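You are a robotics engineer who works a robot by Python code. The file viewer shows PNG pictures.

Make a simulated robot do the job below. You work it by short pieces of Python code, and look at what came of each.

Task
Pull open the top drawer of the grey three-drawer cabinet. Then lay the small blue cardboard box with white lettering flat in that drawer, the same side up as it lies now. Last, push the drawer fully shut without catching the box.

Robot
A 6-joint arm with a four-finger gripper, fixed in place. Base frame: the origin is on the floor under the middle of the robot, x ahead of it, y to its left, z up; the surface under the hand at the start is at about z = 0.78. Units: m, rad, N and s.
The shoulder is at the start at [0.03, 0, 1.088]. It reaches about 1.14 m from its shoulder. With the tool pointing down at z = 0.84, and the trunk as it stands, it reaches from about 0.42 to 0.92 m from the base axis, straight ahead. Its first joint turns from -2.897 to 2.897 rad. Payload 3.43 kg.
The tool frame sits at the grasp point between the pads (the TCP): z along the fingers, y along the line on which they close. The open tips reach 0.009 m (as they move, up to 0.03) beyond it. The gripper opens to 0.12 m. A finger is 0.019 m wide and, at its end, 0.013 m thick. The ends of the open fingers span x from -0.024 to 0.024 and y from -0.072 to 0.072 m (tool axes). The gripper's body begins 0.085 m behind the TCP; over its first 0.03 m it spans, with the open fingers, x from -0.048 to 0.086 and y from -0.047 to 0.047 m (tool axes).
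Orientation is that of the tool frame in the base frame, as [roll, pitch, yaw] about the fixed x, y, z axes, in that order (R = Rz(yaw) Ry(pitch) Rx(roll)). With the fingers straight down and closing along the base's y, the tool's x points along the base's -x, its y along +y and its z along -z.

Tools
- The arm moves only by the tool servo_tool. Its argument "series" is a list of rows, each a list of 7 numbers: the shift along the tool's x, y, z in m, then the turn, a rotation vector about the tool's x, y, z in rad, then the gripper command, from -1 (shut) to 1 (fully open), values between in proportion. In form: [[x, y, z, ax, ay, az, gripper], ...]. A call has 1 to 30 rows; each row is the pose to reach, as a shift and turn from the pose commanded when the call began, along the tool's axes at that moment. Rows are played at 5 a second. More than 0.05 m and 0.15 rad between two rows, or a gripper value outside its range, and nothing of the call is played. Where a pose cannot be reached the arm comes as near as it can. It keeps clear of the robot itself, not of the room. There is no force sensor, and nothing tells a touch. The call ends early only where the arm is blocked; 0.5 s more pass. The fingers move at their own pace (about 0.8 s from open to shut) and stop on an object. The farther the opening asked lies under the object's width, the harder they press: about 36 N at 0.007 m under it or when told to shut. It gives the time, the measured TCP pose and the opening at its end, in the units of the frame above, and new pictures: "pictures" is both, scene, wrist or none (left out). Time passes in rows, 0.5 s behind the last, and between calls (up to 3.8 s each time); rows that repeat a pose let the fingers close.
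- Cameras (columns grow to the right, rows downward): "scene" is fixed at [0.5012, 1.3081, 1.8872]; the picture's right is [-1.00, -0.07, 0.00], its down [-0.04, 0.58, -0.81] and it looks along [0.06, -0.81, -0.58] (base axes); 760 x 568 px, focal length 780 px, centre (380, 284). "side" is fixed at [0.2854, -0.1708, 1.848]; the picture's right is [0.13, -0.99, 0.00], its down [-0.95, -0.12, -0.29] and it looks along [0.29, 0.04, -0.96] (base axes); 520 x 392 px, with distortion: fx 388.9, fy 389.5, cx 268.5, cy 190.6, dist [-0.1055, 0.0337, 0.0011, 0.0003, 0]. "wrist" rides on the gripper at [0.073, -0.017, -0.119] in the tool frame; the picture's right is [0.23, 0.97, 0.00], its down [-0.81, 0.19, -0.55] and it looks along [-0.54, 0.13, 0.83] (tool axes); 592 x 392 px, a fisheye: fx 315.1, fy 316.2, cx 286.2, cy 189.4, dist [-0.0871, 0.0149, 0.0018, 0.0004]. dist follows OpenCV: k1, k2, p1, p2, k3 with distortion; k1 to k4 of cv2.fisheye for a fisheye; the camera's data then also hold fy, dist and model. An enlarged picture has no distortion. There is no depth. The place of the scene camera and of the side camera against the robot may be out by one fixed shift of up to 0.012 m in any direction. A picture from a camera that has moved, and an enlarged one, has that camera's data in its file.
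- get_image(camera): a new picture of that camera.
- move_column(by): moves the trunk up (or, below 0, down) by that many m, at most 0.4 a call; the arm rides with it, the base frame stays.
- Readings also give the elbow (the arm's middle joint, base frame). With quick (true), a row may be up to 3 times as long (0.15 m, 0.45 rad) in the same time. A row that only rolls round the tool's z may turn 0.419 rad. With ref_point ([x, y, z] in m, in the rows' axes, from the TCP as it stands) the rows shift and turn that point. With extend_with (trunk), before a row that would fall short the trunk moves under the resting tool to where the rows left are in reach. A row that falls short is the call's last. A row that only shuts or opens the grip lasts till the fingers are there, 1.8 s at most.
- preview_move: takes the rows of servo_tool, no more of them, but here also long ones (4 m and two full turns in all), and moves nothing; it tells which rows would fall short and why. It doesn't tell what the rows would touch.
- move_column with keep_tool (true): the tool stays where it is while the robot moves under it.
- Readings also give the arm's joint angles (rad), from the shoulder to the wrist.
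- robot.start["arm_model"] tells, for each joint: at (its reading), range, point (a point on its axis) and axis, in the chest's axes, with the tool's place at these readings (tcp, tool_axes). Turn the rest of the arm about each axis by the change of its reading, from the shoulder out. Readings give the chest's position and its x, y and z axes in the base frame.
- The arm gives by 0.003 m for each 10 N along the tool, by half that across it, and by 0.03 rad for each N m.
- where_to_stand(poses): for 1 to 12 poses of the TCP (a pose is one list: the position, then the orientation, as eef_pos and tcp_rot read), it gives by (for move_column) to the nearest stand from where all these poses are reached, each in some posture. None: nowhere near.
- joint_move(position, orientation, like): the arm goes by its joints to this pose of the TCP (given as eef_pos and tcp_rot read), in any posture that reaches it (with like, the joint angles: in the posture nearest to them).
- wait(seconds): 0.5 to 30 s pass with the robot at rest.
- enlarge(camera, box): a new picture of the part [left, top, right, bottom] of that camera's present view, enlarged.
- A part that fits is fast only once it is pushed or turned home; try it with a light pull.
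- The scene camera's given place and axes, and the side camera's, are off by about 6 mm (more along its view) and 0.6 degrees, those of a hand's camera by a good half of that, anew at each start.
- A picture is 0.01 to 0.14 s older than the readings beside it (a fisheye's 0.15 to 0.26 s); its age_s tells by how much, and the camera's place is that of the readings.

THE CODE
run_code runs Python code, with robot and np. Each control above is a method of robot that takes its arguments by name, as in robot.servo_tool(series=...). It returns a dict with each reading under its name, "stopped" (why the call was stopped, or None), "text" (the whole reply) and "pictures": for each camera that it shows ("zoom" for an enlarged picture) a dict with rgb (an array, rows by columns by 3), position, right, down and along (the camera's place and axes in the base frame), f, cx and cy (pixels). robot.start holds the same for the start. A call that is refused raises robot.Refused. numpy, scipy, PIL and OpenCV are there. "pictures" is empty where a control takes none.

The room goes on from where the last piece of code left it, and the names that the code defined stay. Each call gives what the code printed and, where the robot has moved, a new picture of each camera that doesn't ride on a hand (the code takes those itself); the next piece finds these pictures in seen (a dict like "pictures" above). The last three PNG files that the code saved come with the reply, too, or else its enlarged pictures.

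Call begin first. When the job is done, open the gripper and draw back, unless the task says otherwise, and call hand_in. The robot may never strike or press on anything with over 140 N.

Request:
begin()

```text
The code runs in /workdir/runs/start0.
time: 0.0
eef_pos: [0.5914, -0.2908, 1.0501]
tcp_rot: [3.142, -0.002, 3.141]
finger_gap: 0.1195
joint angles: [0.478, 0.452, 0.0, 2.019, 0.0, 1.569, -0.478]
elbow: [0.1908, -0.0838, 1.4641]
trunk travel left (down, up): [-0.075, 0.465]
chest position: [0.0023, -0.0006, 1.0885]
chest axes: [[1.0, -0.0002, -0.0029], [0.0002, 1.0, 0.0007], [0.0029, -0.0007, 1.0]]
at 0 s; pictures: scene, side
```

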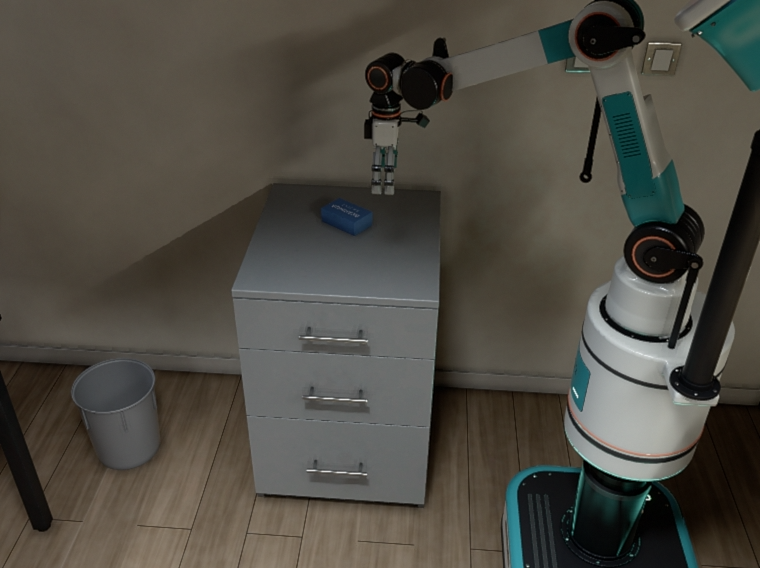

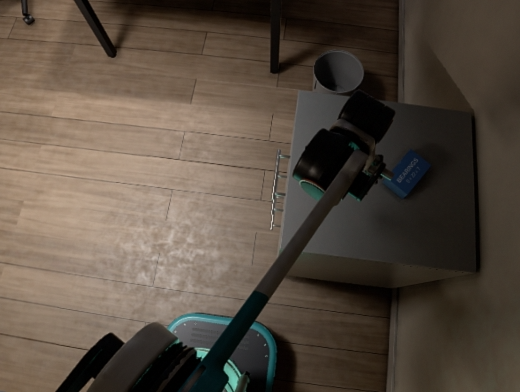

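```python
import json
print(robot.start.keys())
print(robot.start['arm_model'])
print(robot.start['text'])
for k,v in robot.start['pictures'].items():
    print(k,{a:b for a,b in v.items() if a!='rgb'})
from PIL import Image
r=robot.get_image(camera='wrist')
w=r['pictures']['wrist']
print({a:b for a,b in w.items() if a!='rgb'})
Image.fromarray(w['rgb']).save('w0.png')
z=robot.enlarge(camera='scene',box=[210,160,460,350]); 
Image.fromarray(z['pictures']['zoom']['rgb']).save('z0.png')
print({a:b for a,b in z['pictures']['zoom'].items() if a!='rgb'}, z['pictures']['zoom']['rgb'].shape)
z2=robot.enlarge(camera='side',box=[250,80,490,300]); 
Image.fromarray(z2['pictures']['zoom']['rgb']).save('z1.png')
print({a:b for a,b in z2['pictures']['zoom'].items() if a!='rgb'}, z2['pictures']['zoom']['rgb'].shape)
```

```text
dict_keys(['stopped', 'text', 'time', 'eef_pos', 'tcp_rot', 'finger_gap', 'joint angles', 'elbow', 'trunk travel left (down, up)', 'chest position', 'chest axes', 'pictures', 'arm_model'])
{'at': [0.47909, 0.45221, 0.0, 2.01987, 0.0007, 1.56905, -0.47892], 'range': [[-2.86234, 2.86234], [-0.90757, 1.46608], [0.0, 0.0], [0.48869, 2.9147], [-2.86234, 2.86234], [-2.00713, 2.00713], [-3.00197, 3.00197]], 'point': [[0.0274, 0.0006, -0.1742], [0.0269, 0.0008, 0.0008], [0.075, -0.0243, 0.1132], [0.1872, -0.0828, 0.3755], [0.4946, -0.2423, 0.2098], [0.5833, -0.2884, 0.2101], [0.5837, -0.2885, 0.1451]], 'axis': [[0.0029, -0.0007, -1.0], [0.0, 0.0, 0.0], [0.0, 0.0, 0.0], [0.0, 0.0, 0.0], [0.8874, -0.4609, 0.0029], [0.4609, 0.8874, 0.0014], [0.0047, -0.0008, -1.0]], 'slides': [False, False, False, False, False, False, False], 'tcp': [0.5845, -0.2886, -0.0329], 'tool_axes': [[-1.0, 0.0002, -0.0047], [0.0002, 1.0, -0.0008], [0.0047, -0.0008, -1.0]]}
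time: 0.0
eef_pos: [0.5914, -0.2908, 1.0501]
tcp_rot: [3.142, -0.002, 3.141]
finger_gap: 0.1195
joint angles: [0.478, 0.452, 0.0, 2.019, 0.0, 1.569, -0.478]
elbow: [0.1908, -0.0838, 1.4641]
trunk travel left (down, up): [-0.075, 0.465]
chest position: [0.0023, -0.0006, 1.0885]
chest axes: [[1.0, -0.0002, -0.0029], [0.0002, 1.0, 0.0007], [0.0029, -0.0007, 1.0]]
scene {'position': array([0.5012, 1.3081, 1.8872]), 'right': array([-0.9975, -0.0711,  0.    ]), 'down': array([-0.0414,  0.5811, -0.8128]), 'along': array([ 0.0578, -0.8107, -0.5825]), 'f': 780.3, 'cx': 380.0, 'cy': 284.0, 'age_s': 0.022}
wrist {'position': array([ 0.518 , -0.3065,  1.1703]), 'right': array([-0.2304,  0.9731,  0.0012]), 'down': array([0.8113, 0.1914, 0.5524]), 'along': array([ 0.5373,  0.1282, -0.8336]), 'f': 315.1, 'cx': 286.2, 'cy': 189.4, 'fy': 316.2, 'dist': array([-0.0871,  0.0149,  0.0018,  0.0004]), 'model': 'fisheye', 'age_s': 0.2}
side {'position': array([ 0.2854, -0.1708,  1.848 ]), 'right': array([ 0.128 , -0.9918,  0.    ]), 'down': array([-0.9484, -0.1224, -0.2924]), 'along': array([ 0.29  ,  0.0374, -0.9563]), 'f': 388.9, 'cx': 268.5, 'cy': 190.6, 'fy': 389.5, 'dist': array([-0.1055,  0.0337,  0.0011,  0.0003,  0.    ]), 'model': 'radial', 'age_s': 0.038}
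{'position': array([ 0.518 , -0.3065,  1.1703]), 'right': array([-0.2304,  0.9731,  0.0012]), 'down': array([0.8113, 0.1914, 0.5524]), 'along': array([ 0.5373,  0.1282, -0.8336]), 'f': 315.1, 'cx': 286.2, 'cy': 189.4, 'fy': 316.2, 'dist': array([-0.0871,  0.0149,  0.0018,  0.0004]), 'model': 'fisheye', 'age_s': 0.2}
{'position': array([0.5012, 1.3081, 1.8872]), 'right': array([-0.9975, -0.0711,  0.    ]), 'down': array([-0.0414,  0.5811, -0.8128]), 'along': array([ 0.0578, -0.8107, -0.5825]), 'f': 2332.6, 'cx': 514.5, 'cy': 370.7, 'age_s': 0.022} (568, 760, 3)
{'position': array([ 0.2854, -0.1708,  1.848 ]), 'right': array([ 0.128 , -0.9918,  0.    ]), 'down': array([-0.9484, -0.1224, -0.2924]), 'along': array([ 0.29  ,  0.0374, -0.9563]), 'f': 666.0, 'cx': 78.3, 'cy': 197.2, 'age_s': 0.038} (392, 520, 3)
at 0 s; pictures: w0.png, z0.png, z1.png
```

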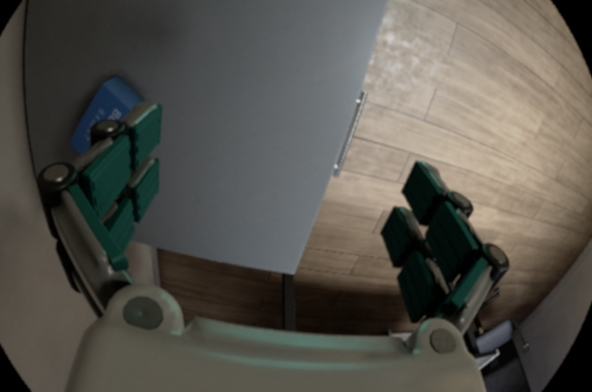

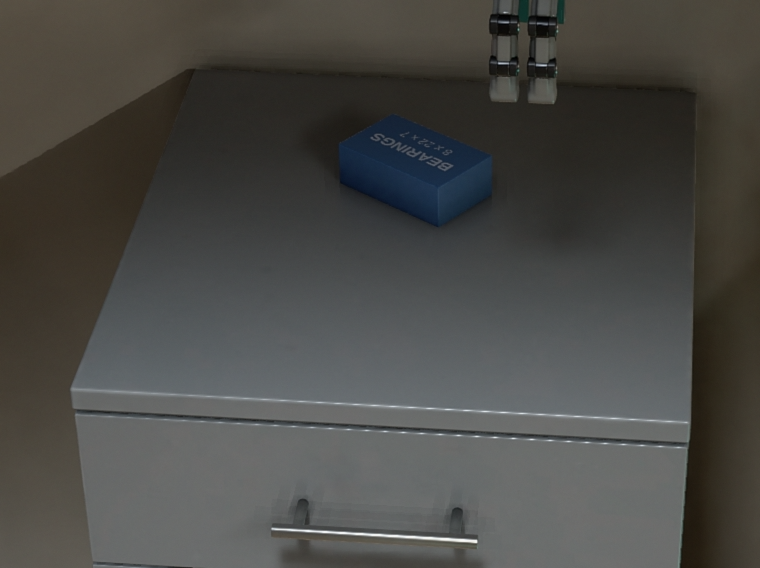

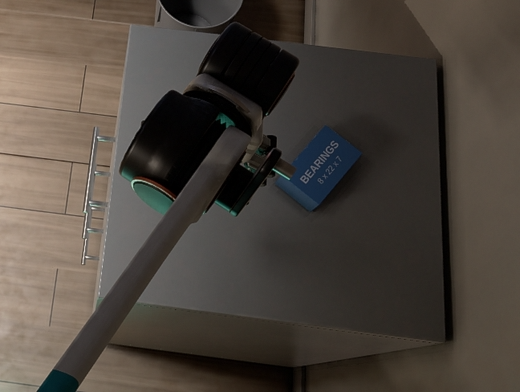

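```python
import cv2
from scipy.spatial.transform import Rotation as Rot
np.set_printoptions(precision=4,suppress=True)
def ray(c,u,v):
    m=c.get('model')
    if m is None:
        x=(u-c['cx'])/c['f']; y=(v-c['cy'])/c.get('fy',c['f'])
    else:
        K=np.array([[c['f'],0,c['cx']],[0,c['fy'],c['cy']],[0,0,1.]])
        p=np.array([[[u,v]]],float)
        if m=='fisheye': q=cv2.fisheye.undistortPoints(p,K,np.array(c['dist'],float))
        else: q=cv2.undistortPoints(p,K,np.array(c['dist'],float))
        x,y=q[0,0]
    d=x*np.array(c['right'])+y*np.array(c['down'])+np.array(c['along'])
    return np.array(c['position']),d/np.linalg.norm(d)
def proj(c,P):
    P=np.array(P,float)-c['position']
    p=np.array([P@c['right'],P@c['down'],P@c['along']])
    m=c.get('model')
    if m is None: return np.array([c['cx']+c['f']*p[0]/p[2],c['cy']+c.get('fy',c['f'])*p[1]/p[2]])
    K=np.array([[c['f'],0,c['cx']],[0,c['fy'],c['cy']],[0,0,1.]])
    if m=='fisheye': return cv2.fisheye.projectPoints(p.reshape(1,1,3),np.zeros(3),np.zeros(3),K,np.array(c['dist'],float))[0].ravel()
    return cv2.projectPoints(p.reshape(1,1,3),np.zeros(3),np.zeros(3),K,np.array(c['dist'],float))[0].ravel()
def tri(*obs):
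    A=np.zeros((3,3));b=np.zeros(3);R=[]
    for c,u,v in obs:
        o,d=ray(c,u,v);M=np.eye(3)-np.outer(d,d);A+=M;b+=M@o;R.append((o,M))
    P=np.linalg.solve(A,b)
    return P,[round(float(np.linalg.norm(M@(P-o))),4) for o,M in R]
def onz(c,u,v,z):
    o,d=ray(c,u,v);return o+d*(z-o[2])/d[2]
def ony(c,u,v,y):
    o,d=ray(c,u,v);return o+d*(y-o[1])/d[1]
Z0=z['pictures']['zoom'];Z1=z2['pictures']['zoom']
print('front far',tri((Z0,72,389),(Z1,130,25)))
print('front near',tri((Z0,690,424),(Z1,96,298)))
print('back far',tri((Z0,193,69),(Z1,437,58)))
print('back near',tri((Z0,696,93),(Z1,445,340)))
print('box1',tri((Z0,340,143),(Z1,326,126)))
print('box2',tri((Z0,393,115),(Z1,362,153)))
print('box3',tri((Z0,491,156),(Z1,318,204)))
print('handle far',tri((Z0,272,529),(Z1,96,127)))
print('handle near',tri((Z0,477,541),(Z1,87,219)))
def zoom(cam,box,name=None):
    zz=robot.enlarge(camera=cam,box=box)['pictures']['zoom']
    if name: Image.fromarray(zz['rgb']).save(name)
    return zz
Z2=zoom('scene',[270,290,410,395],'z2.png')
Z3=zoom('side',[240,135,360,245],'z3.png')
Z4=zoom('scene',[220,270,460,520],'z4.png')
```

```text
front far (array([ 0.9584, -0.1815,  0.7756]), [0.0079, 0.0079])
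front near (array([ 0.4572, -0.1803,  0.7702]), [0.0104, 0.0104])
back far (array([ 0.9662, -0.7431,  0.7656]), [0.0061, 0.0061])
back near (array([ 0.4601, -0.744 ,  0.7594]), [0.0068, 0.0068])
box1 (array([ 0.7859, -0.53  ,  0.8104]), [0.0074, 0.0074])
box2 (array([ 0.7449, -0.5915,  0.8074]), [0.0065, 0.0065])
box3 (array([ 0.6464, -0.52  ,  0.8092]), [0.0072, 0.0072])
handle far (array([ 0.7945, -0.1415,  0.6727]), [0.0089, 0.0089])
handle near (array([ 0.6209, -0.1476,  0.6637]), [0.0155, 0.0155])
at 0 s; pictures: z2.png, z3.png, z4.png
```

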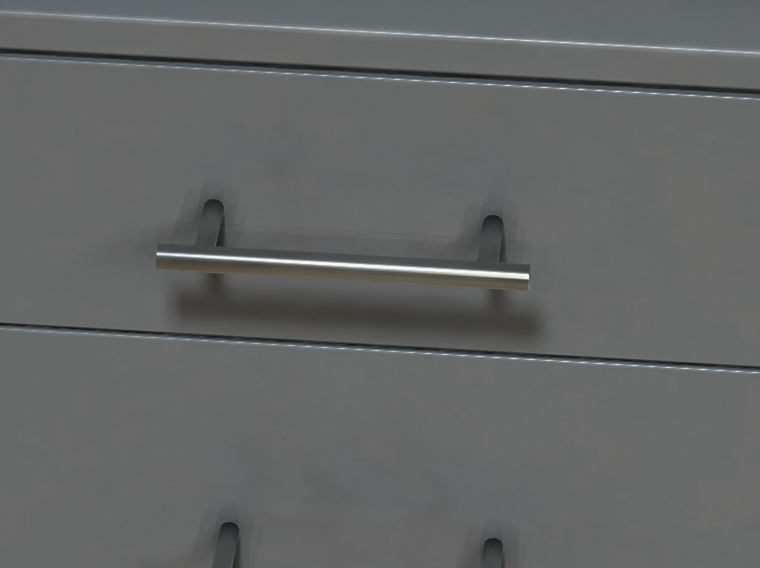

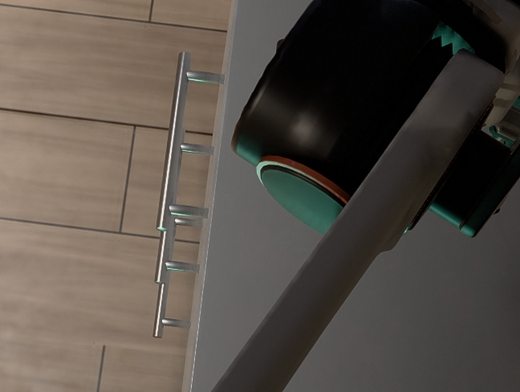

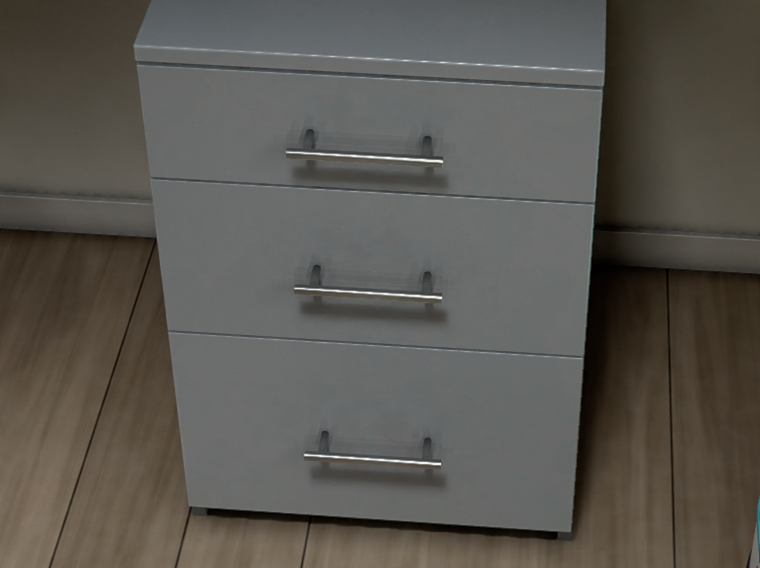

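```python
S={'last':robot.start,'g':1.0}
def Rm(rpy): return Rot.from_euler('xyz',rpy).as_matrix()
def rpy(R): return Rot.from_matrix(R).as_euler('xyz')
def cur():
    r=S['last']; return np.array(r['eef_pos'],float),Rm(r['tcp_rot'])
def rows_to(P,R,g,step=0.03,astep=0.1,frm=None):
    p0,R0=frm if frm is not None else cur()
    d=R0.T@(np.array(P,float)-p0); a=Rot.from_matrix(R0.T@R).as_rotvec()
    n=max(1,int(np.ceil(max(np.linalg.norm(d)/step,np.linalg.norm(a)/astep))))
    return [list(map(float,np.r_[d*(i/n),a*(i/n),g])) for i in range(1,n+1)]
def show(r):
    print('t',r['time'],'pos',r['eef_pos'],'rot',r['tcp_rot'],'gap',r['finger_gap'],'q',r['joint angles'],'trunk',r.get('trunk travel left (down, up)'),'stopped',r['stopped'])
def go(P,R=None,g=None,step=0.03,astep=0.1,hold=0,**kw):
    if R is None: R=cur()[1]
    if g is None: g=S['g']
    S['g']=g
    while True:
        rows=rows_to(P,R,g,step,astep)
        last=len(rows)+hold<=30
        rows=rows+[rows[-1]]*hold if last else rows[:min(28,len(rows)-1)]
        r=robot.servo_tool(series=rows,**kw); S['last']=r
        if r['stopped'] or last: break
    show(r)
    if r['stopped']: print(r['text'])
    return r
def grip(g,n=3):
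    S['g']=g
    r=robot.servo_tool(series=[[0,0,0,0,0,0,g]]*n); S['last']=r; show(r); return r
def wrist(name=None):
    w=robot.get_image(camera='wrist')['pictures']['wrist']
    if name: Image.fromarray(w['rgb']).resize((1184,784),Image.LANCZOS).save(name)
    return w
RD=np.array([[-1,0,0],[0,1,0],[0,0,-1.]]).T
def Rx(a): return Rot.from_euler('x',a,degrees=True).as_matrix()
def Ry(a): return Rot.from_euler('y',a,degrees=True).as_matrix()
def Rz(a): return Rot.from_euler('z',a,degrees=True).as_matrix()
RH=Rx(-90)@RD
print(RH)
def pose(P,R): return list(map(float,np.r_[P,rpy(R)]))
print(robot.where_to_stand(poses=[pose([0.71,y,0.67],RH) for y in (-0.14,0,0.1,0.2,0.3)])['text'])
print(robot.where_to_stand(poses=[pose([0.71,y,0.67],Rx(-70)@RD) for y in (-0.14,0,0.1,0.2,0.3)])['text'])
print(robot.where_to_stand(poses=[pose([0.715,-0.555,0.79],Rz(-35)@RD),pose([0.715,-0.555,0.9],Rz(-35)@RD),pose([0.71,0,0.65],RD)])['text'])
r1=rows_to([0.71,0.05,0.9],Rx(-45)@RD,1,10,10)
r2=rows_to([0.71,0.0,0.67],RH,1,10,10)
r3=rows_to([0.71,-0.14,0.67],RH,1,10,10)
r4=rows_to([0.71,0.25,0.67],RH,1,10,10)
print(robot.preview_move(series=r1+r2+r3+r4)['text'])
```

```text
[[-1.  0.  0.]
 [ 0.  0. -1.]
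 [ 0. -1. -0.]]
by: None
by: None
by: None
would fall short: row 2, 3, 4 (row 2: joint 2 at its end (1 is at the shoulder); short by 0.078 m and 0.279 rad; no clear posture reaches the last pose from here; with extend_with the robot looks for a place from which the rows are in reach)
at 0 s; pictures: scene, side
```

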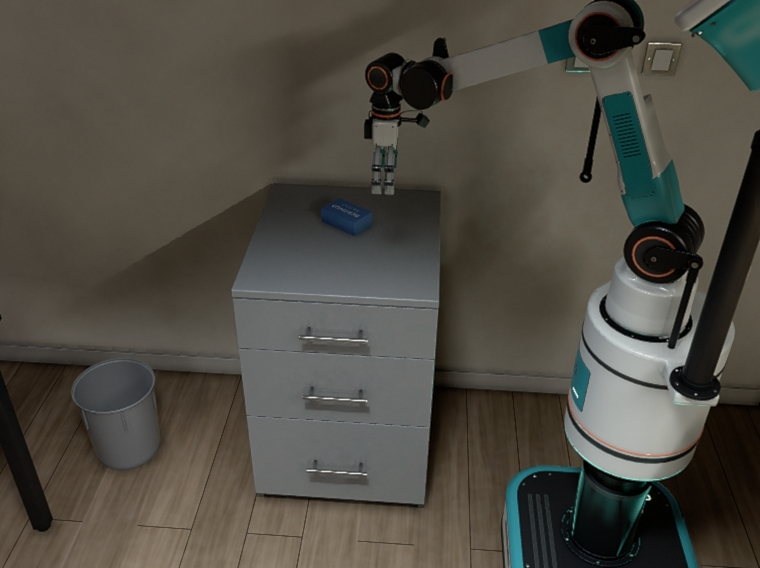

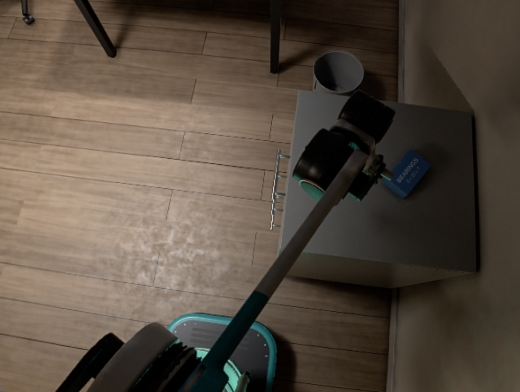

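```python
for a in (20,25,30,35,40,45):
    R=Rx(-(90-a))@RD
    out=[]
    for ys in ((-0.14,),(-0.14,0.05),(-0.14,0.1),(-0.14,0.15),(-0.14,0.2),(-0.14,0.25)):
        out.append(robot.where_to_stand(poses=[pose([0.71,y,0.67],R) for y in ys])['text'])
    print(a,out)
for P,R in (([0.715,-0.555,0.79],Rz(-35)@RD),([0.715,-0.555,0.9],Rz(-35)@RD),([0.71,0,0.65],RD),([0.715,-0.555,0.80],Rz(-35)@Ry(-10)@RD),([0.715,-0.555,0.80],Rz(-35)@Ry(-15)@RD),([0.715,-0.555,0.80],Rz(-35)@Ry(-20)@RD)):
    print(P,R[:,2],robot.where_to_stand(poses=[pose(P,R)])['text'])
    print('   ',robot.preview_move(series=rows_to(P,R,1,10,10))['text'])
```

```text
20 ['by: None', 'by: None', 'by: None', 'by: None', 'by: None', 'by: None']
25 ['by: None', 'by: None', 'by: None', 'by: None', 'by: None', 'by: None']
30 ['by: 0.0', 'by: None', 'by: None', 'by: None', 'by: None', 'by: None']
35 ['by: 0.0', 'by: None', 'by: None', 'by: None', 'by: None', 'by: None']
40 ['by: 0.0', 'by: 0.0', 'by: 0.0', 'by: None', 'by: None', 'by: None']
45 ['by: 0.0', 'by: 0.0', 'by: 0.0', 'by: 0.0', 'by: None', 'by: None']
[0.715, -0.555, 0.79] [ 0.  0. -1.] by: None
    every row is in reach
[0.715, -0.555, 0.9] [ 0.  0. -1.] by: None
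    every row is in reach
[0.71, 0, 0.65] [ 0.  0. -1.] by: 0.0
    every row is in reach
[0.715, -0.555, 0.8] [ 0.1422 -0.0996 -0.9848] by: 0.0
    every row is in reach
[0.715, -0.555, 0.8] [ 0.212  -0.1485 -0.9659] by: 0.0
    every row is in reach
[0.715, -0.555, 0.8] [ 0.2802 -0.1962 -0.9397] by: 0.0
    every row is in reach
at 0 s; pictures: scene, side
```

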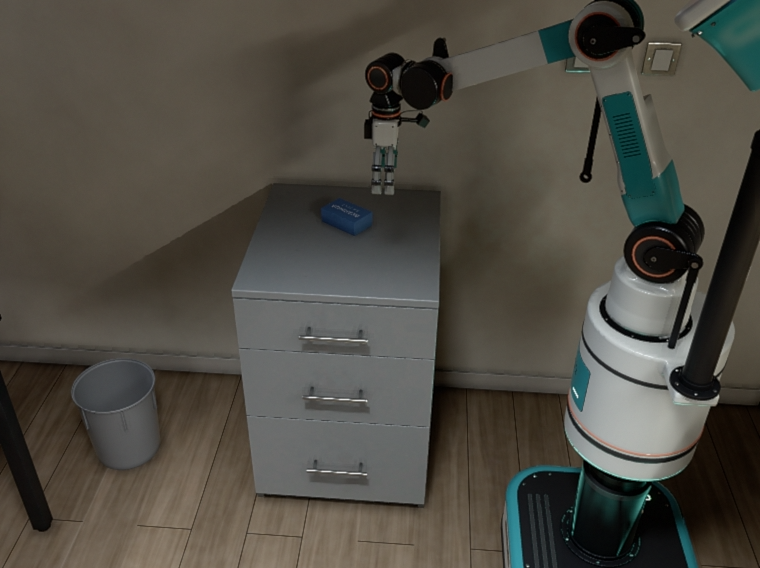

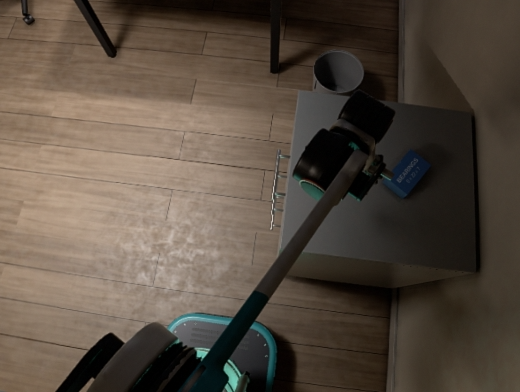

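```python
def ik(P,R,trunk=0.0):
    W=np.array(P)-0.243*R[:,2]
    sh=np.array([0.0297,0,1.089+trunk])
    d=W-sh; psi=np.arctan2(d[1],d[0]); r=np.hypot(d[0],d[1])-0.1; h=d[2]
    L1,L2=0.416,0.384; D=np.hypot(r,h)
    c=(L1**2+D**2-L2**2)/(2*L1*D)
    if abs(c)>1: return None
    q2=np.arctan2(r,h)-np.arccos(c)
    q4=np.arctan2(r-L1*np.sin(q2),h-L1*np.cos(q2))
    rad=np.array([np.cos(psi),np.sin(psi),0])
    q6=np.arccos(R[:,2]@rad)
    return np.array([-psi,q2,q4,q6])
print(ik(*cur()))
for a in (30,35,40,45):
  for yaw in (0,10):
    print(a,yaw,[ik([0.70,y,0.675],Rz(yaw)@Rx(-(90-a))@RD,-0.07) for y in (-0.14,0.05,0.15,0.22)])
go([0.62,-0.1,1.0],Rz(90)@RD)
ims=[];ZZ=[]
for g in (1,0.3,-0.4,-0.8):
    grip(g,4)
    c=proj(seen['scene'],cur()[0]+[0,0,0.03])
    zz=zoom('scene',[int(c[0]-64),int(c[1]-48),int(c[0]+64),int(c[1]+48)])
    im=zz['rgb'].copy(); p,R=cur()
    for dz in (-0.085,0,0.01,0.02,0.03):
        q=proj(zz,p+R[:,2]*dz); cv2.circle(im,(int(q[0]),int(q[1])),3,(255,0,0),-1)
    ims.append(im);ZZ.append((zz,p,R,S['last']['finger_gap']))
Image.fromarray(np.vstack([np.hstack(ims[:2]),np.hstack(ims[2:])])).save('fing.png')
```

```text
[0.4772 0.467  2.0218 1.5724]
30 0 [array([-0.1047,  1.2804,  2.6672,  1.6614]), array([-0.3706,  1.3377,  2.5493,  1.8898]), array([-0.4934,  1.4057,  2.4302,  1.9934]), array([-0.5708,  1.4798,  2.3156,  2.0578])]
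30 10 [array([-0.1057,  1.2435,  2.7589,  1.5112]), array([-0.3856,  1.2919,  2.6417,  1.7532]), array([-0.5133,  1.35  ,  2.5264,  1.8627]), array([-0.5932,  1.4118,  2.4203,  1.9306])]
35 0 [array([-0.0879,  1.2405,  2.6555,  1.6427]), array([-0.3557,  1.2942,  2.5477,  1.8601]), array([-0.4801,  1.3585,  2.4358,  1.9588]), array([-0.5587,  1.4274,  2.3291,  2.02  ])]
35 10 [array([-0.0879,  1.2046,  2.7409,  1.4999]), array([-0.3693,  1.2507,  2.6335,  1.73  ]), array([-0.4985,  1.3068,  2.5245,  1.8346]), array([-0.5795,  1.3657,  2.4241,  1.8994])]
40 0 [array([-0.0687,  1.2034,  2.6429,  1.6234]), array([-0.3387,  1.2529,  2.5457,  1.8282]), array([-0.4648,  1.3137,  2.4411,  1.9213]), array([-0.5448,  1.3779,  2.3416,  1.979 ])]
40 10 [array([-0.0678,  1.1687,  2.7215,  1.4891]), array([-0.3506,  1.2121,  2.6247,  1.7054]), array([-0.4815,  1.266 ,  2.5221,  1.8044]), array([-0.5638,  1.3223,  2.4273,  1.8657])]
45 0 [array([-0.0474,  1.1693,  2.6296,  1.6043]), array([-0.3196,  1.2143,  2.5435,  1.7948]), array([-0.4476,  1.2715,  2.4461,  1.8818]), array([-0.529 ,  1.3315,  2.3534,  1.9357])]
45 10 [array([-0.0456,  1.1362,  2.7009,  1.4797]), array([-0.3298,  1.1763,  2.6153,  1.6804]), array([-0.4624,  1.2279,  2.5193,  1.7729]), array([-0.5461,  1.2815,  2.4301,  1.8304])]
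t 3.8 pos [0.6191, -0.099, 1.0012] rot [-3.14, -0.002, -1.572] gap 0.1195 q [0.166, 0.44, 0.0, 2.173, 0.0, 1.566, -1.737] trunk [-0.075, 0.465] stopped None
t 5.4 pos [0.6187, -0.0983, 1.0034] rot [-3.14, -0.002, -1.572] gap 0.1195 q [0.166, 0.435, 0.0, 2.171, 0.0, 1.567, -1.738] trunk [-0.075, 0.465] stopped None
t 6.8 pos [0.6174, -0.0983, 1.0026] rot [3.141, -0.002, -1.572] gap 0.0781 q [0.166, 0.436, 0.0, 2.171, -0.002, 1.569, -1.737] trunk [-0.075, 0.465] stopped None
t 8.2 pos [0.6182, -0.0976, 1.0029] rot [3.139, -0.001, -1.573] gap 0.036 q [0.166, 0.438, 0.0, 2.169, -0.002, 1.571, -1.737] trunk [-0.075, 0.465] stopped None
t 9.3 pos [0.6182, -0.0976, 1.0025] rot [-3.137, -0.004, -1.569] gap 0.012 q [0.166, 0.435, 0.0, 2.173, 0.0, 1.562, -1.738] trunk [-0.075, 0.465] stopped None
at 9 s; pictures: scene, side, fing.png
```

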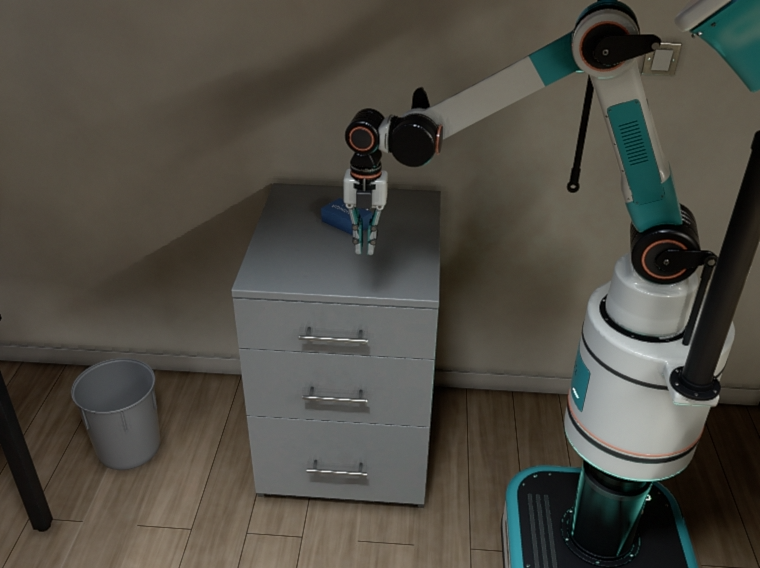

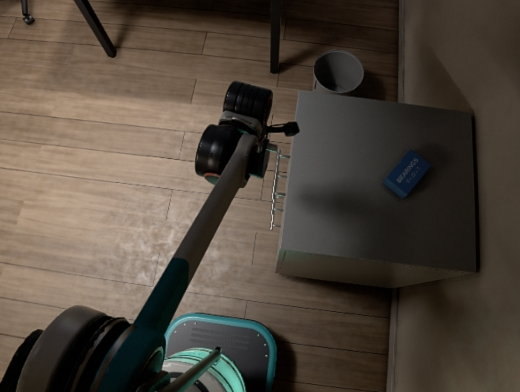

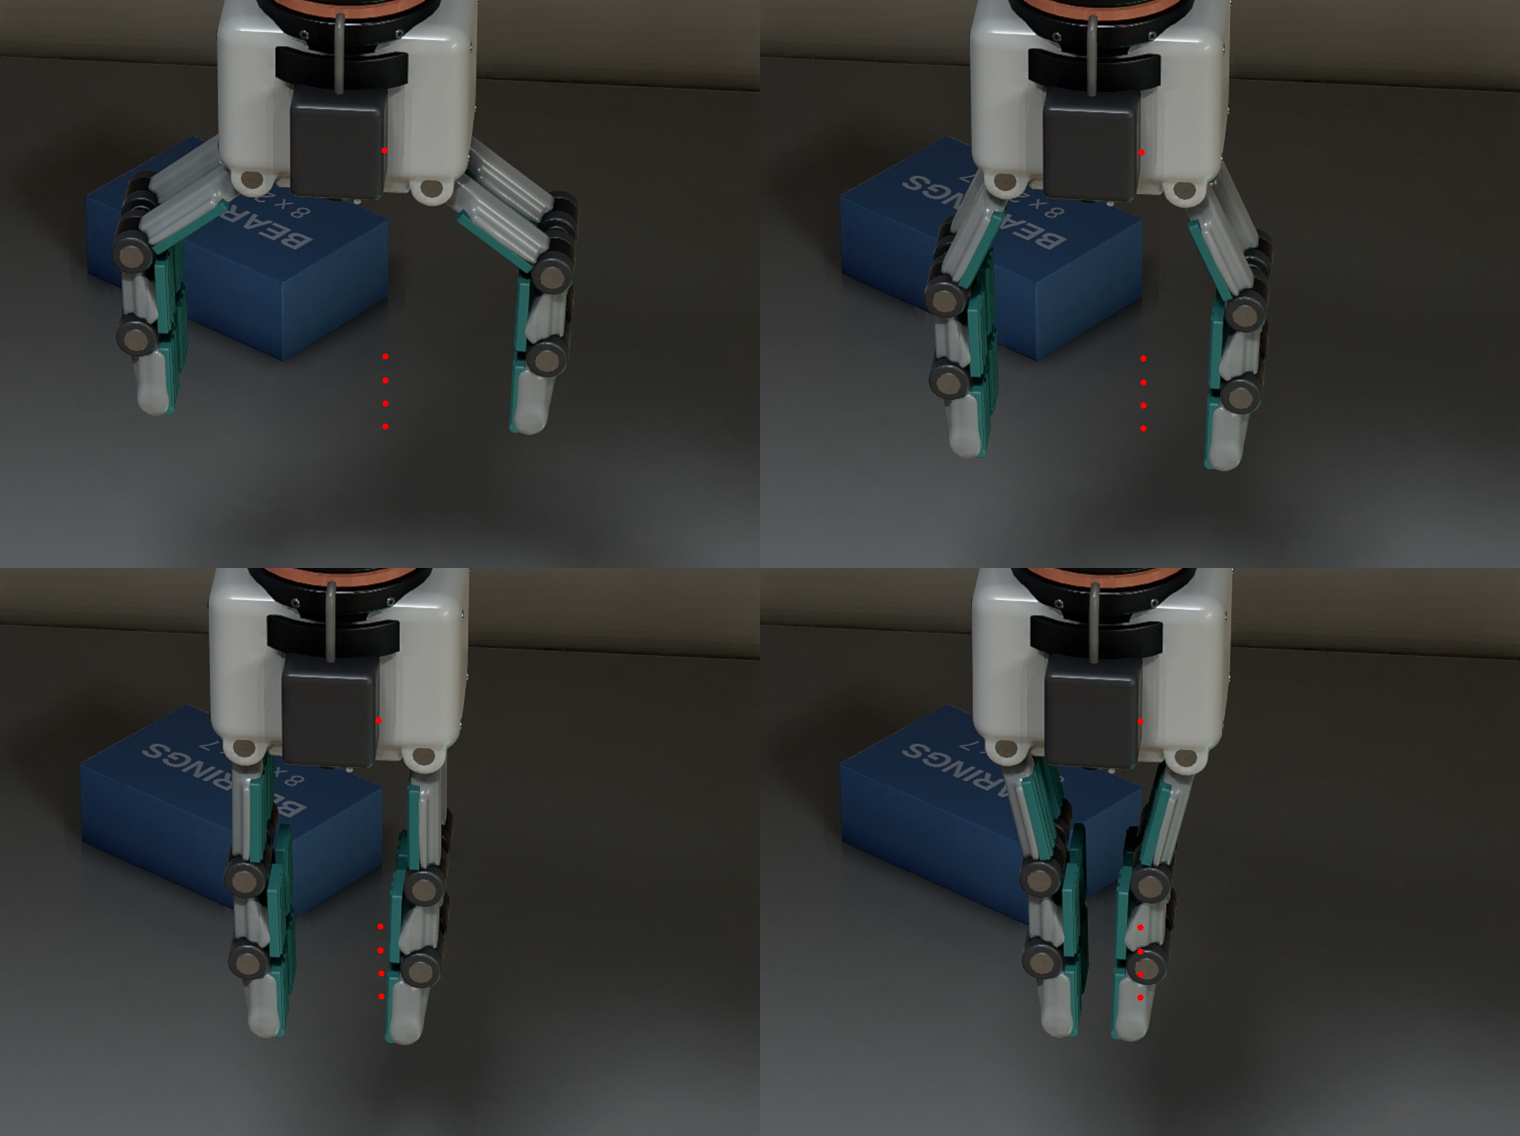

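```python
r=robot.move_column(by=-0.065);S['last']=r;show(r)
go([0.70,0.04,0.90],RD,g=1)
R45=Rx(-45)@RD
go([0.70,0.0,0.80],R45,hold=1)
WA=wrist('wa.png'); ZA=zoom('wrist',[146,70,446,270],'za.png')
go([0.66,-0.03,0.72],Rx(-52)@RD,hold=1)
WB=wrist('wb.png')
```

```text
t 10.7 pos [0.6189, -0.0982, 0.9381] rot [-3.137, -0.004, -1.569] gap 0.012 q [0.166, 0.433, 0.0, 2.169, 0.0, 1.562, -1.738] trunk [-0.01, 0.53] stopped None
t 14.3 pos [0.6992, 0.0401, 0.9014] rot [3.137, -0.007, 3.134] gap 0.12 q [-0.058, 0.635, 0.0, 2.152, 0.007, 1.574, 0.063] trunk [-0.01, 0.53] stopped None
t 17.0 pos [0.701, -0.0006, 0.7995] rot [-2.356, 0.001, -3.136] gap 0.12 q [-0.248, 0.946, 0.0, 2.433, -0.768, 1.738, 0.175] trunk [-0.01, 0.53] stopped None
t 18.3 pos [0.6607, -0.0305, 0.7199] rot [-2.235, 0.0, -3.139] gap 0.12 q [-0.25, 1.093, 0.0, 2.665, -0.89, 1.761, 0.157] trunk [-0.01, 0.53] stopped None
at 18 s; pictures: scene, side, wa.png, za.png, wb.png
```

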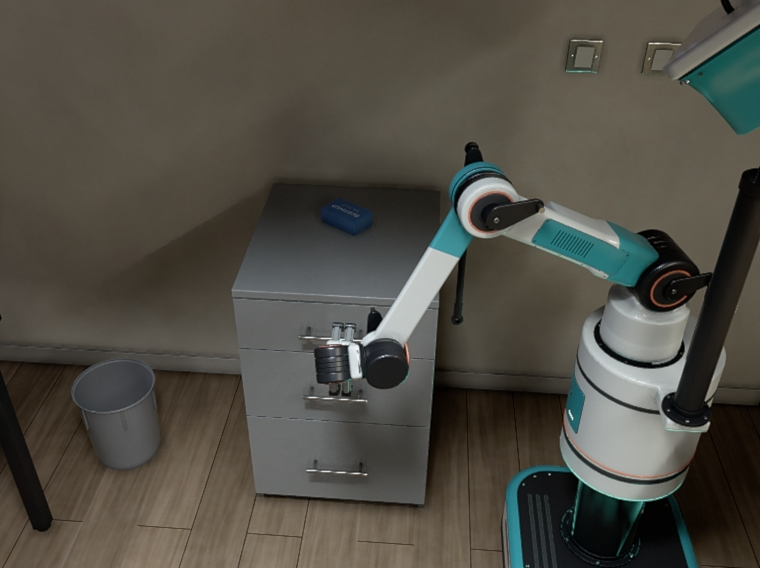

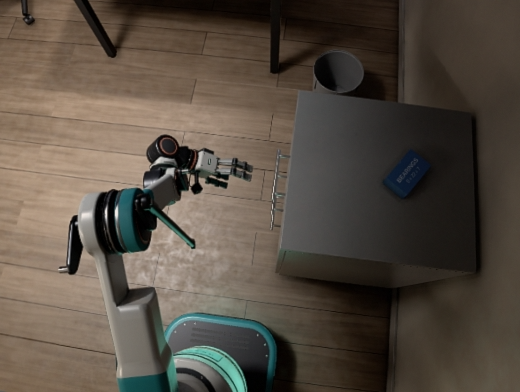

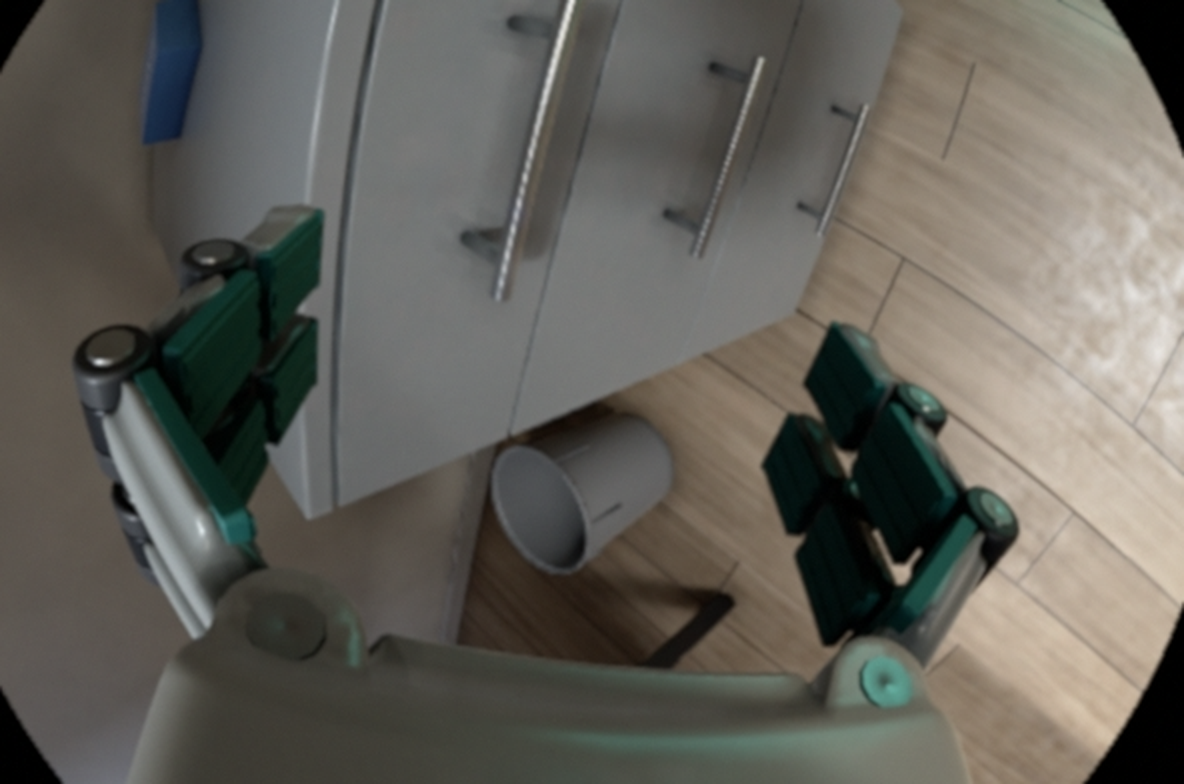

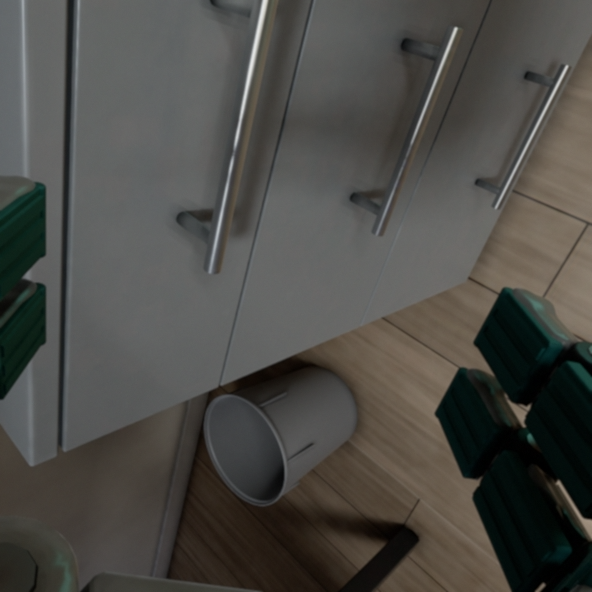

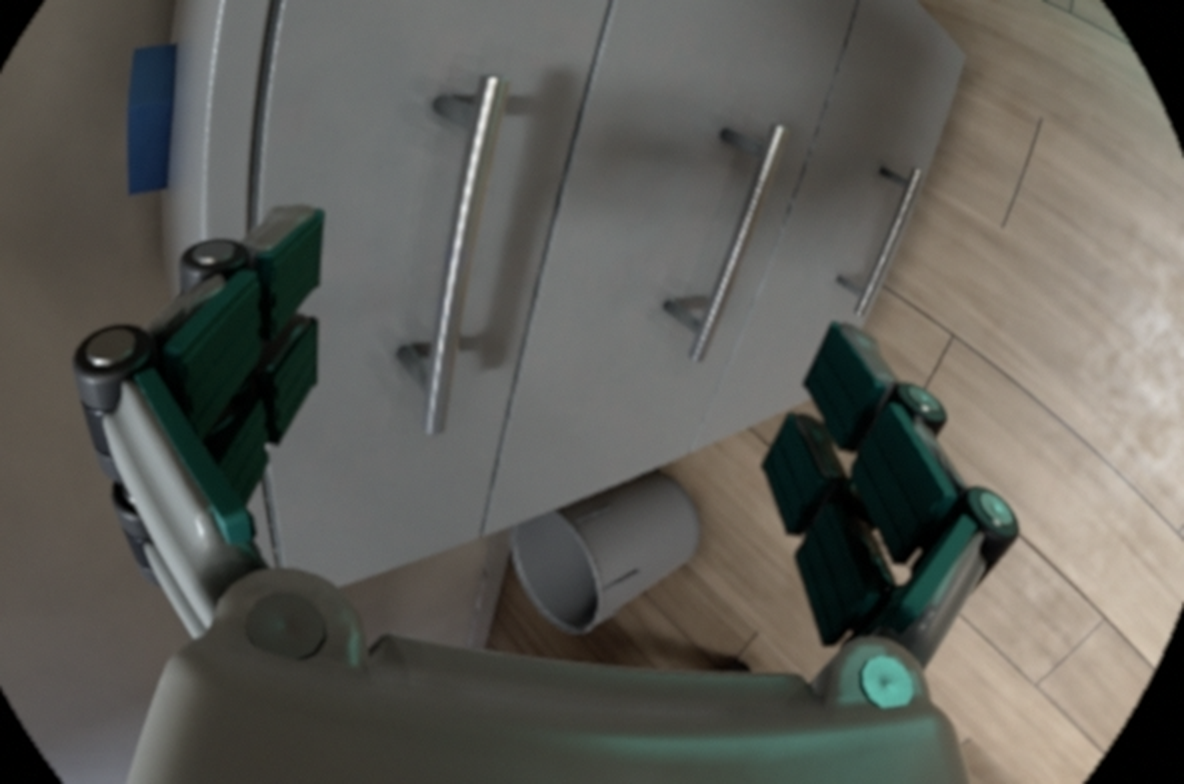

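```python
def W2(c,u,v): return (c,(u+0.5)/2-0.5,(v+0.5)/2-0.5)
print('far end',tri(W2(WA,500,299),W2(WB,435,432)))
print('far post root',tri(W2(WA,469,238),W2(WB,406,353)))
print('near post root',tri(W2(WA,515,23),W2(WB,442,105)))
print('h2 far',tri(W2(WA,697,256),W2(WB,696,359)),'near',tri(W2(WA,760,58),W2(WB,780,126)))
go([0.66,-0.03,0.86],Rx(-30)@RD)
go([0.66,-0.11,0.86],RD,hold=1)
WC=wrist('wc.png')
go([0.66,-0.03,0.86],Rx(-30)@RD)
go([0.665,-0.075,0.725],Rx(-50)@RD,hold=1)
WD=wrist('wd.png')
```

```text
far end (array([ 0.788 , -0.1496,  0.6789]), [0.0004, 0.0004])
far post root (array([ 0.7661, -0.187 ,  0.6784]), [0.0009, 0.0009])
near post root (array([ 0.6375, -0.1887,  0.6779]), [0.0015, 0.0015])
h2 far (array([ 0.7885, -0.1526,  0.4744]), [0.0, 0.0]) near (array([ 0.6181, -0.169 ,  0.447 ]), [0.0005, 0.0005])
t 19.9 pos [0.658, -0.0288, 0.8609] rot [-2.619, 0.004, 3.14] gap 0.12 q [-0.147, 0.675, 0.0, 2.36, -0.517, 1.637, 0.134] trunk [-0.01, 0.53] stopped None
t 22.2 pos [0.6604, -0.1101, 0.8585] rot [-3.14, 0.0, -3.141] gap 0.12 q [0.175, 0.635, 0.0, 2.29, 0.0, 1.567, -0.175] trunk [-0.01, 0.53] stopped None
t 24.5 pos [0.6586, -0.03, 0.8606] rot [-2.616, 0.002, 3.14] gap 0.12 q [-0.143, 0.682, 0.0, 2.363, -0.52, 1.639, 0.127] trunk [-0.01, 0.53] stopped None
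t 26.2 pos [0.6667, -0.0727, 0.7247] rot [-2.267, -0.004, -3.14] gap 0.12 q [-0.175, 1.068, 0.0, 2.655, -0.864, 1.703, 0.112] trunk [-0.01, 0.53] stopped None
at 26 s; pictures: scene, side, wc.png, wd.png
```

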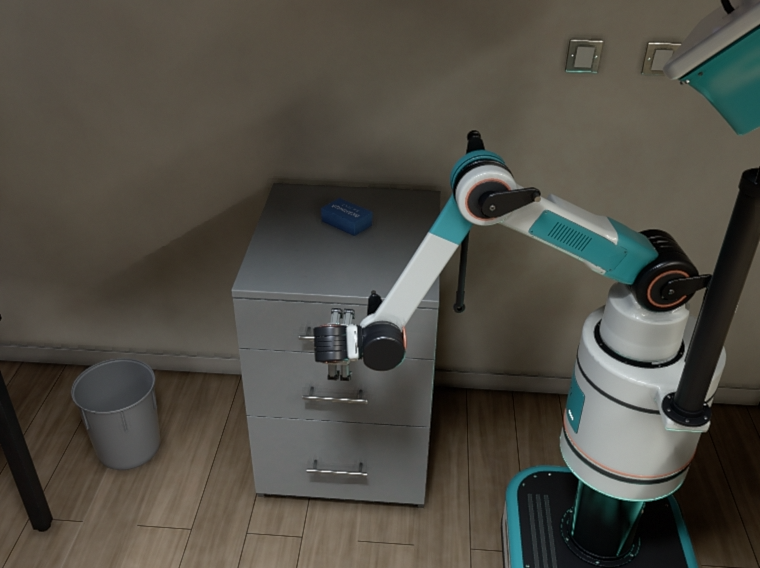

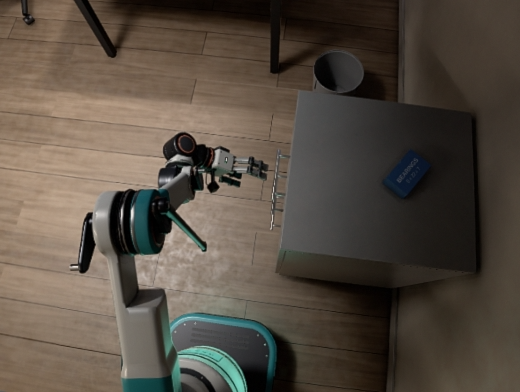

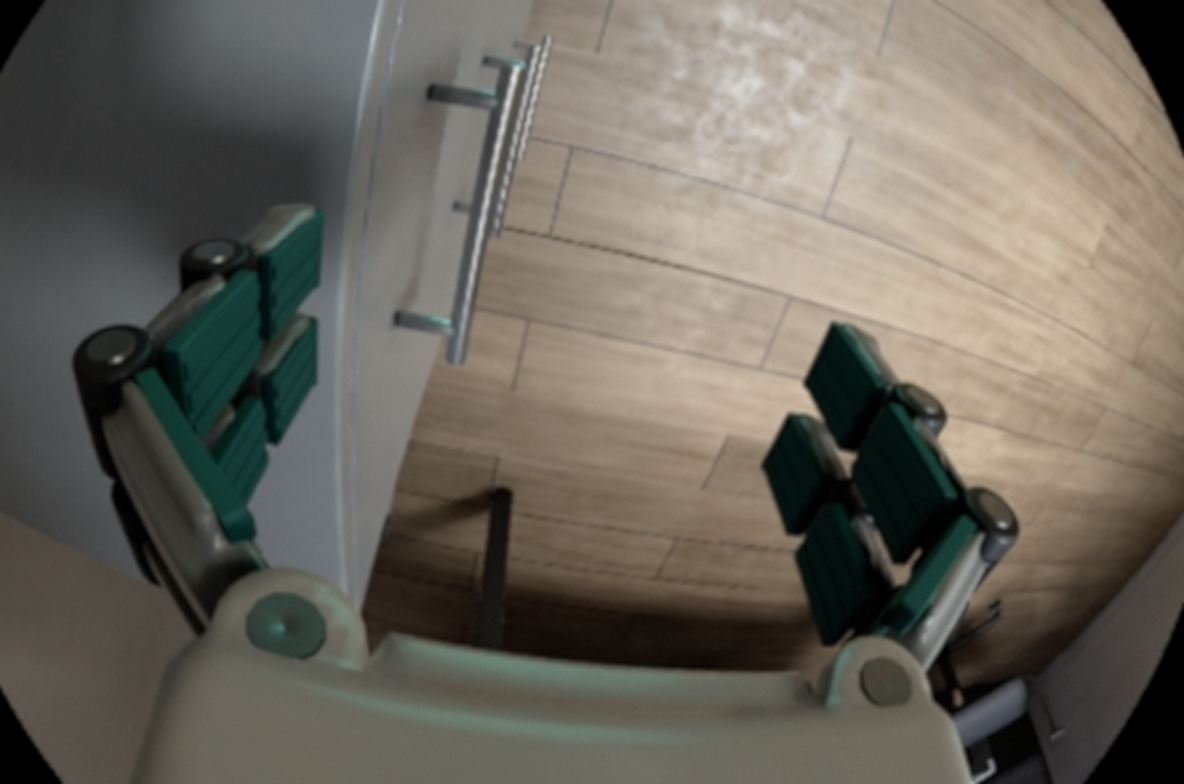

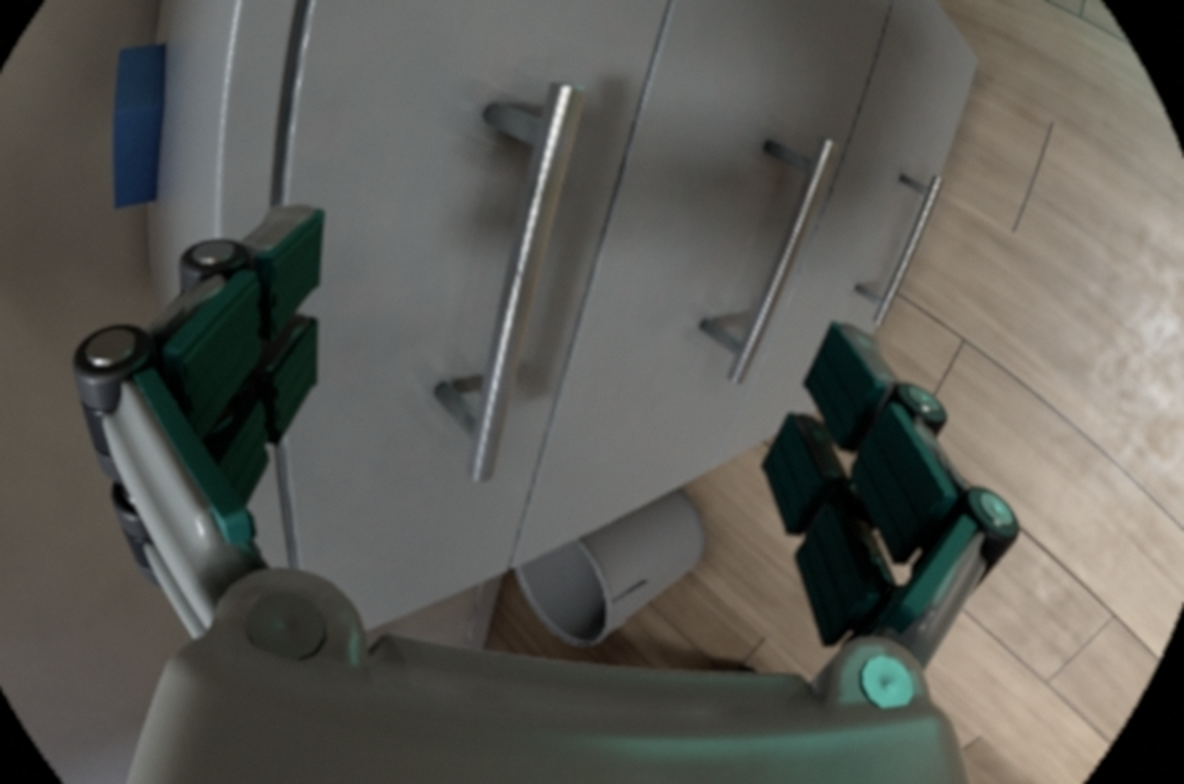

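```python
print('far end',tri(W2(WA,500,298),W2(WB,435,431),W2(WC,456,360),W2(WD,482,477)))
print('near end',tri(W2(WB,493,78),W2(WC,512,64),W2(WD,566,88)))
print('far post root',tri(W2(WA,469,238),W2(WB,406,353),W2(WC,398,318),W2(WD,444,391)))
print('near post root',tri(W2(WA,515,23),W2(WB,442,105),W2(WC,431,92),W2(WD,495,115)))
print('drawer bottom far corner',tri(W2(WA,510,436),W2(WB,482,536),W2(WD,513,567)))
yf=-0.186
print('top corner',ony(*W2(WA,308,517),yf),'drawer top',ony(*W2(WA,338,506),yf), ony(*W2(WD,300,30),yf), ony(*W2(WD,235,30),yf),'drawer bottom',ony(*W2(WD,634,130),yf))
a=38
RG=Rx(-(90-a))@RD
H=np.array([0.702,-0.149,0.679])
PG=H-RG[:,2]*0.014
rows=[]
for P in (PG-RG[:,2]*0.05,PG,PG+[0,0.1,0],PG+[0,0.2,0],PG+[0,0.25,0],PG+[0,0.3,0],PG+[0,0.35,0]):
    rows+=rows_to(P,RG,1,10,10); print(P,ik(P,RG,-0.065))
print(robot.preview_move(series=rows)['text'])
```

```text
far end (array([ 0.7838, -0.1463,  0.681 ]), [0.0017, 0.0005, 0.003, 0.0014])
near end (array([ 0.6164, -0.1479,  0.6813]), [0.0006, 0.0019, 0.0024])
far post root (array([ 0.763 , -0.1828,  0.6812]), [0.0016, 0.0008, 0.0019, 0.001])
near post root (array([ 0.6367, -0.1836,  0.6811]), [0.0019, 0.0015, 0.0017, 0.0012])
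drawer bottom far corner (array([ 0.9509, -0.19  ,  0.5981]), [0.0005, 0.0008, 0.0013])
top corner [ 0.9444 -0.186   0.7841] drawer top [ 0.9454 -0.186   0.7601] [ 0.6092 -0.186   0.7607] [ 0.6085 -0.186   0.7825] drawer bottom [ 0.6401 -0.186   0.6023]
[ 0.702  -0.0986  0.7184] [-0.1373  1.1448  2.5942  1.6789]
[ 0.702  -0.138   0.6876] [-0.0794  1.2042  2.6357  1.6334]
[ 0.702  -0.038   0.6876] [-0.2245  1.2227  2.5982  1.7471]
[0.702  0.062  0.6876] [-0.3606  1.262   2.5246  1.8526]
[0.702  0.112  0.6876] [-0.4241  1.2913  2.4739  1.901 ]
[0.702  0.162  0.6876] [-0.4841  1.3288  2.4129  1.9463]
[0.702  0.212  0.6876] [-0.5406  1.3766  2.3399  1.9884]
every row is in reach
at 26 s; pictures: scene, side
```

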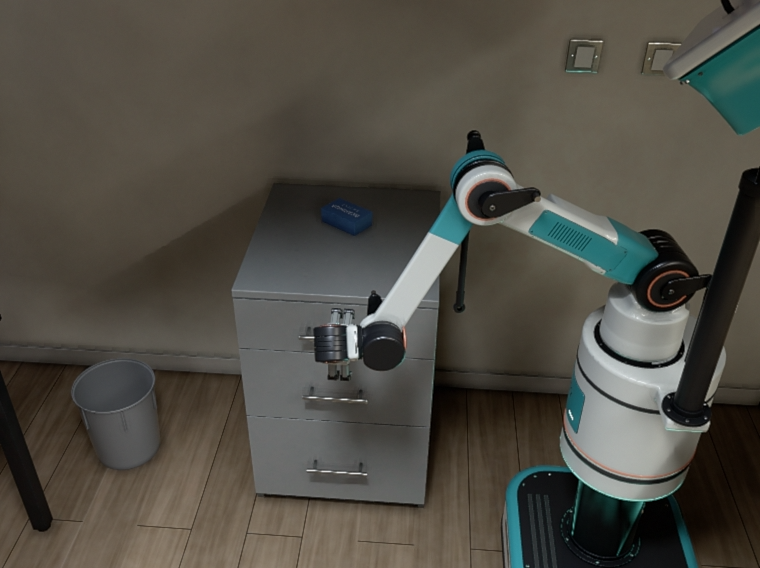

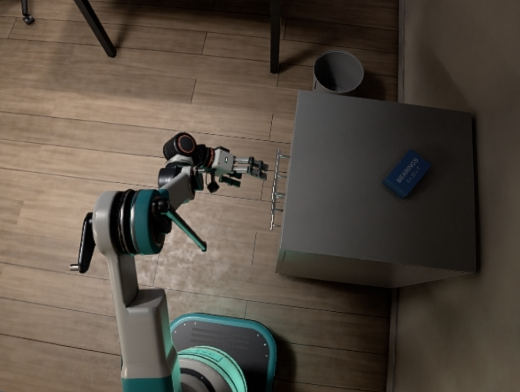

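```python
H=np.array([0.700,-0.147,0.681])
PG=H-RG[:,2]*0.015
grip(-0.45,4)
go(PG-RG[:,2]*0.035,RG,step=0.015,hold=2)
WE=wrist()
def mark(c,pts,name,sc=2):
    im=np.array(Image.fromarray(c['rgb']).resize((c['rgb'].shape[1]*sc,c['rgb'].shape[0]*sc),Image.LANCZOS))
    for P in pts:
        q=(proj(c,P)+0.5)*sc-0.5; cv2.circle(im,(int(round(q[0])),int(round(q[1]))),3,(255,0,0),-1)
    Image.fromarray(im).save(name)
p,R=cur()
mark(WE,[H+[dx,0,0] for dx in (-0.084,-0.04,0,0.04,0.084)]+[p+R@[x,y,0.03] for x in (-0.024,0.024) for y in (-0.0165,0.0165)],'we.png')
zs=zoom('side',[220,130,320,230],'zs.png')
```

```text
t 27.7 pos [0.6666, -0.0725, 0.7251] rot [-2.267, 0.0, -3.14] gap 0.0325 q [-0.176, 1.068, 0.0, 2.656, -0.867, 1.702, 0.115] trunk [-0.01, 0.53] stopped None
t 29.0 pos [0.7008, -0.1107, 0.7113] rot [-2.239, -0.003, 3.139] gap 0.0325 q [-0.12, 1.141, 0.0, 2.611, -0.899, 1.665, 0.077] trunk [-0.01, 0.53] stopped None
at 29 s; pictures: scene, side, we.png, zs.png
```

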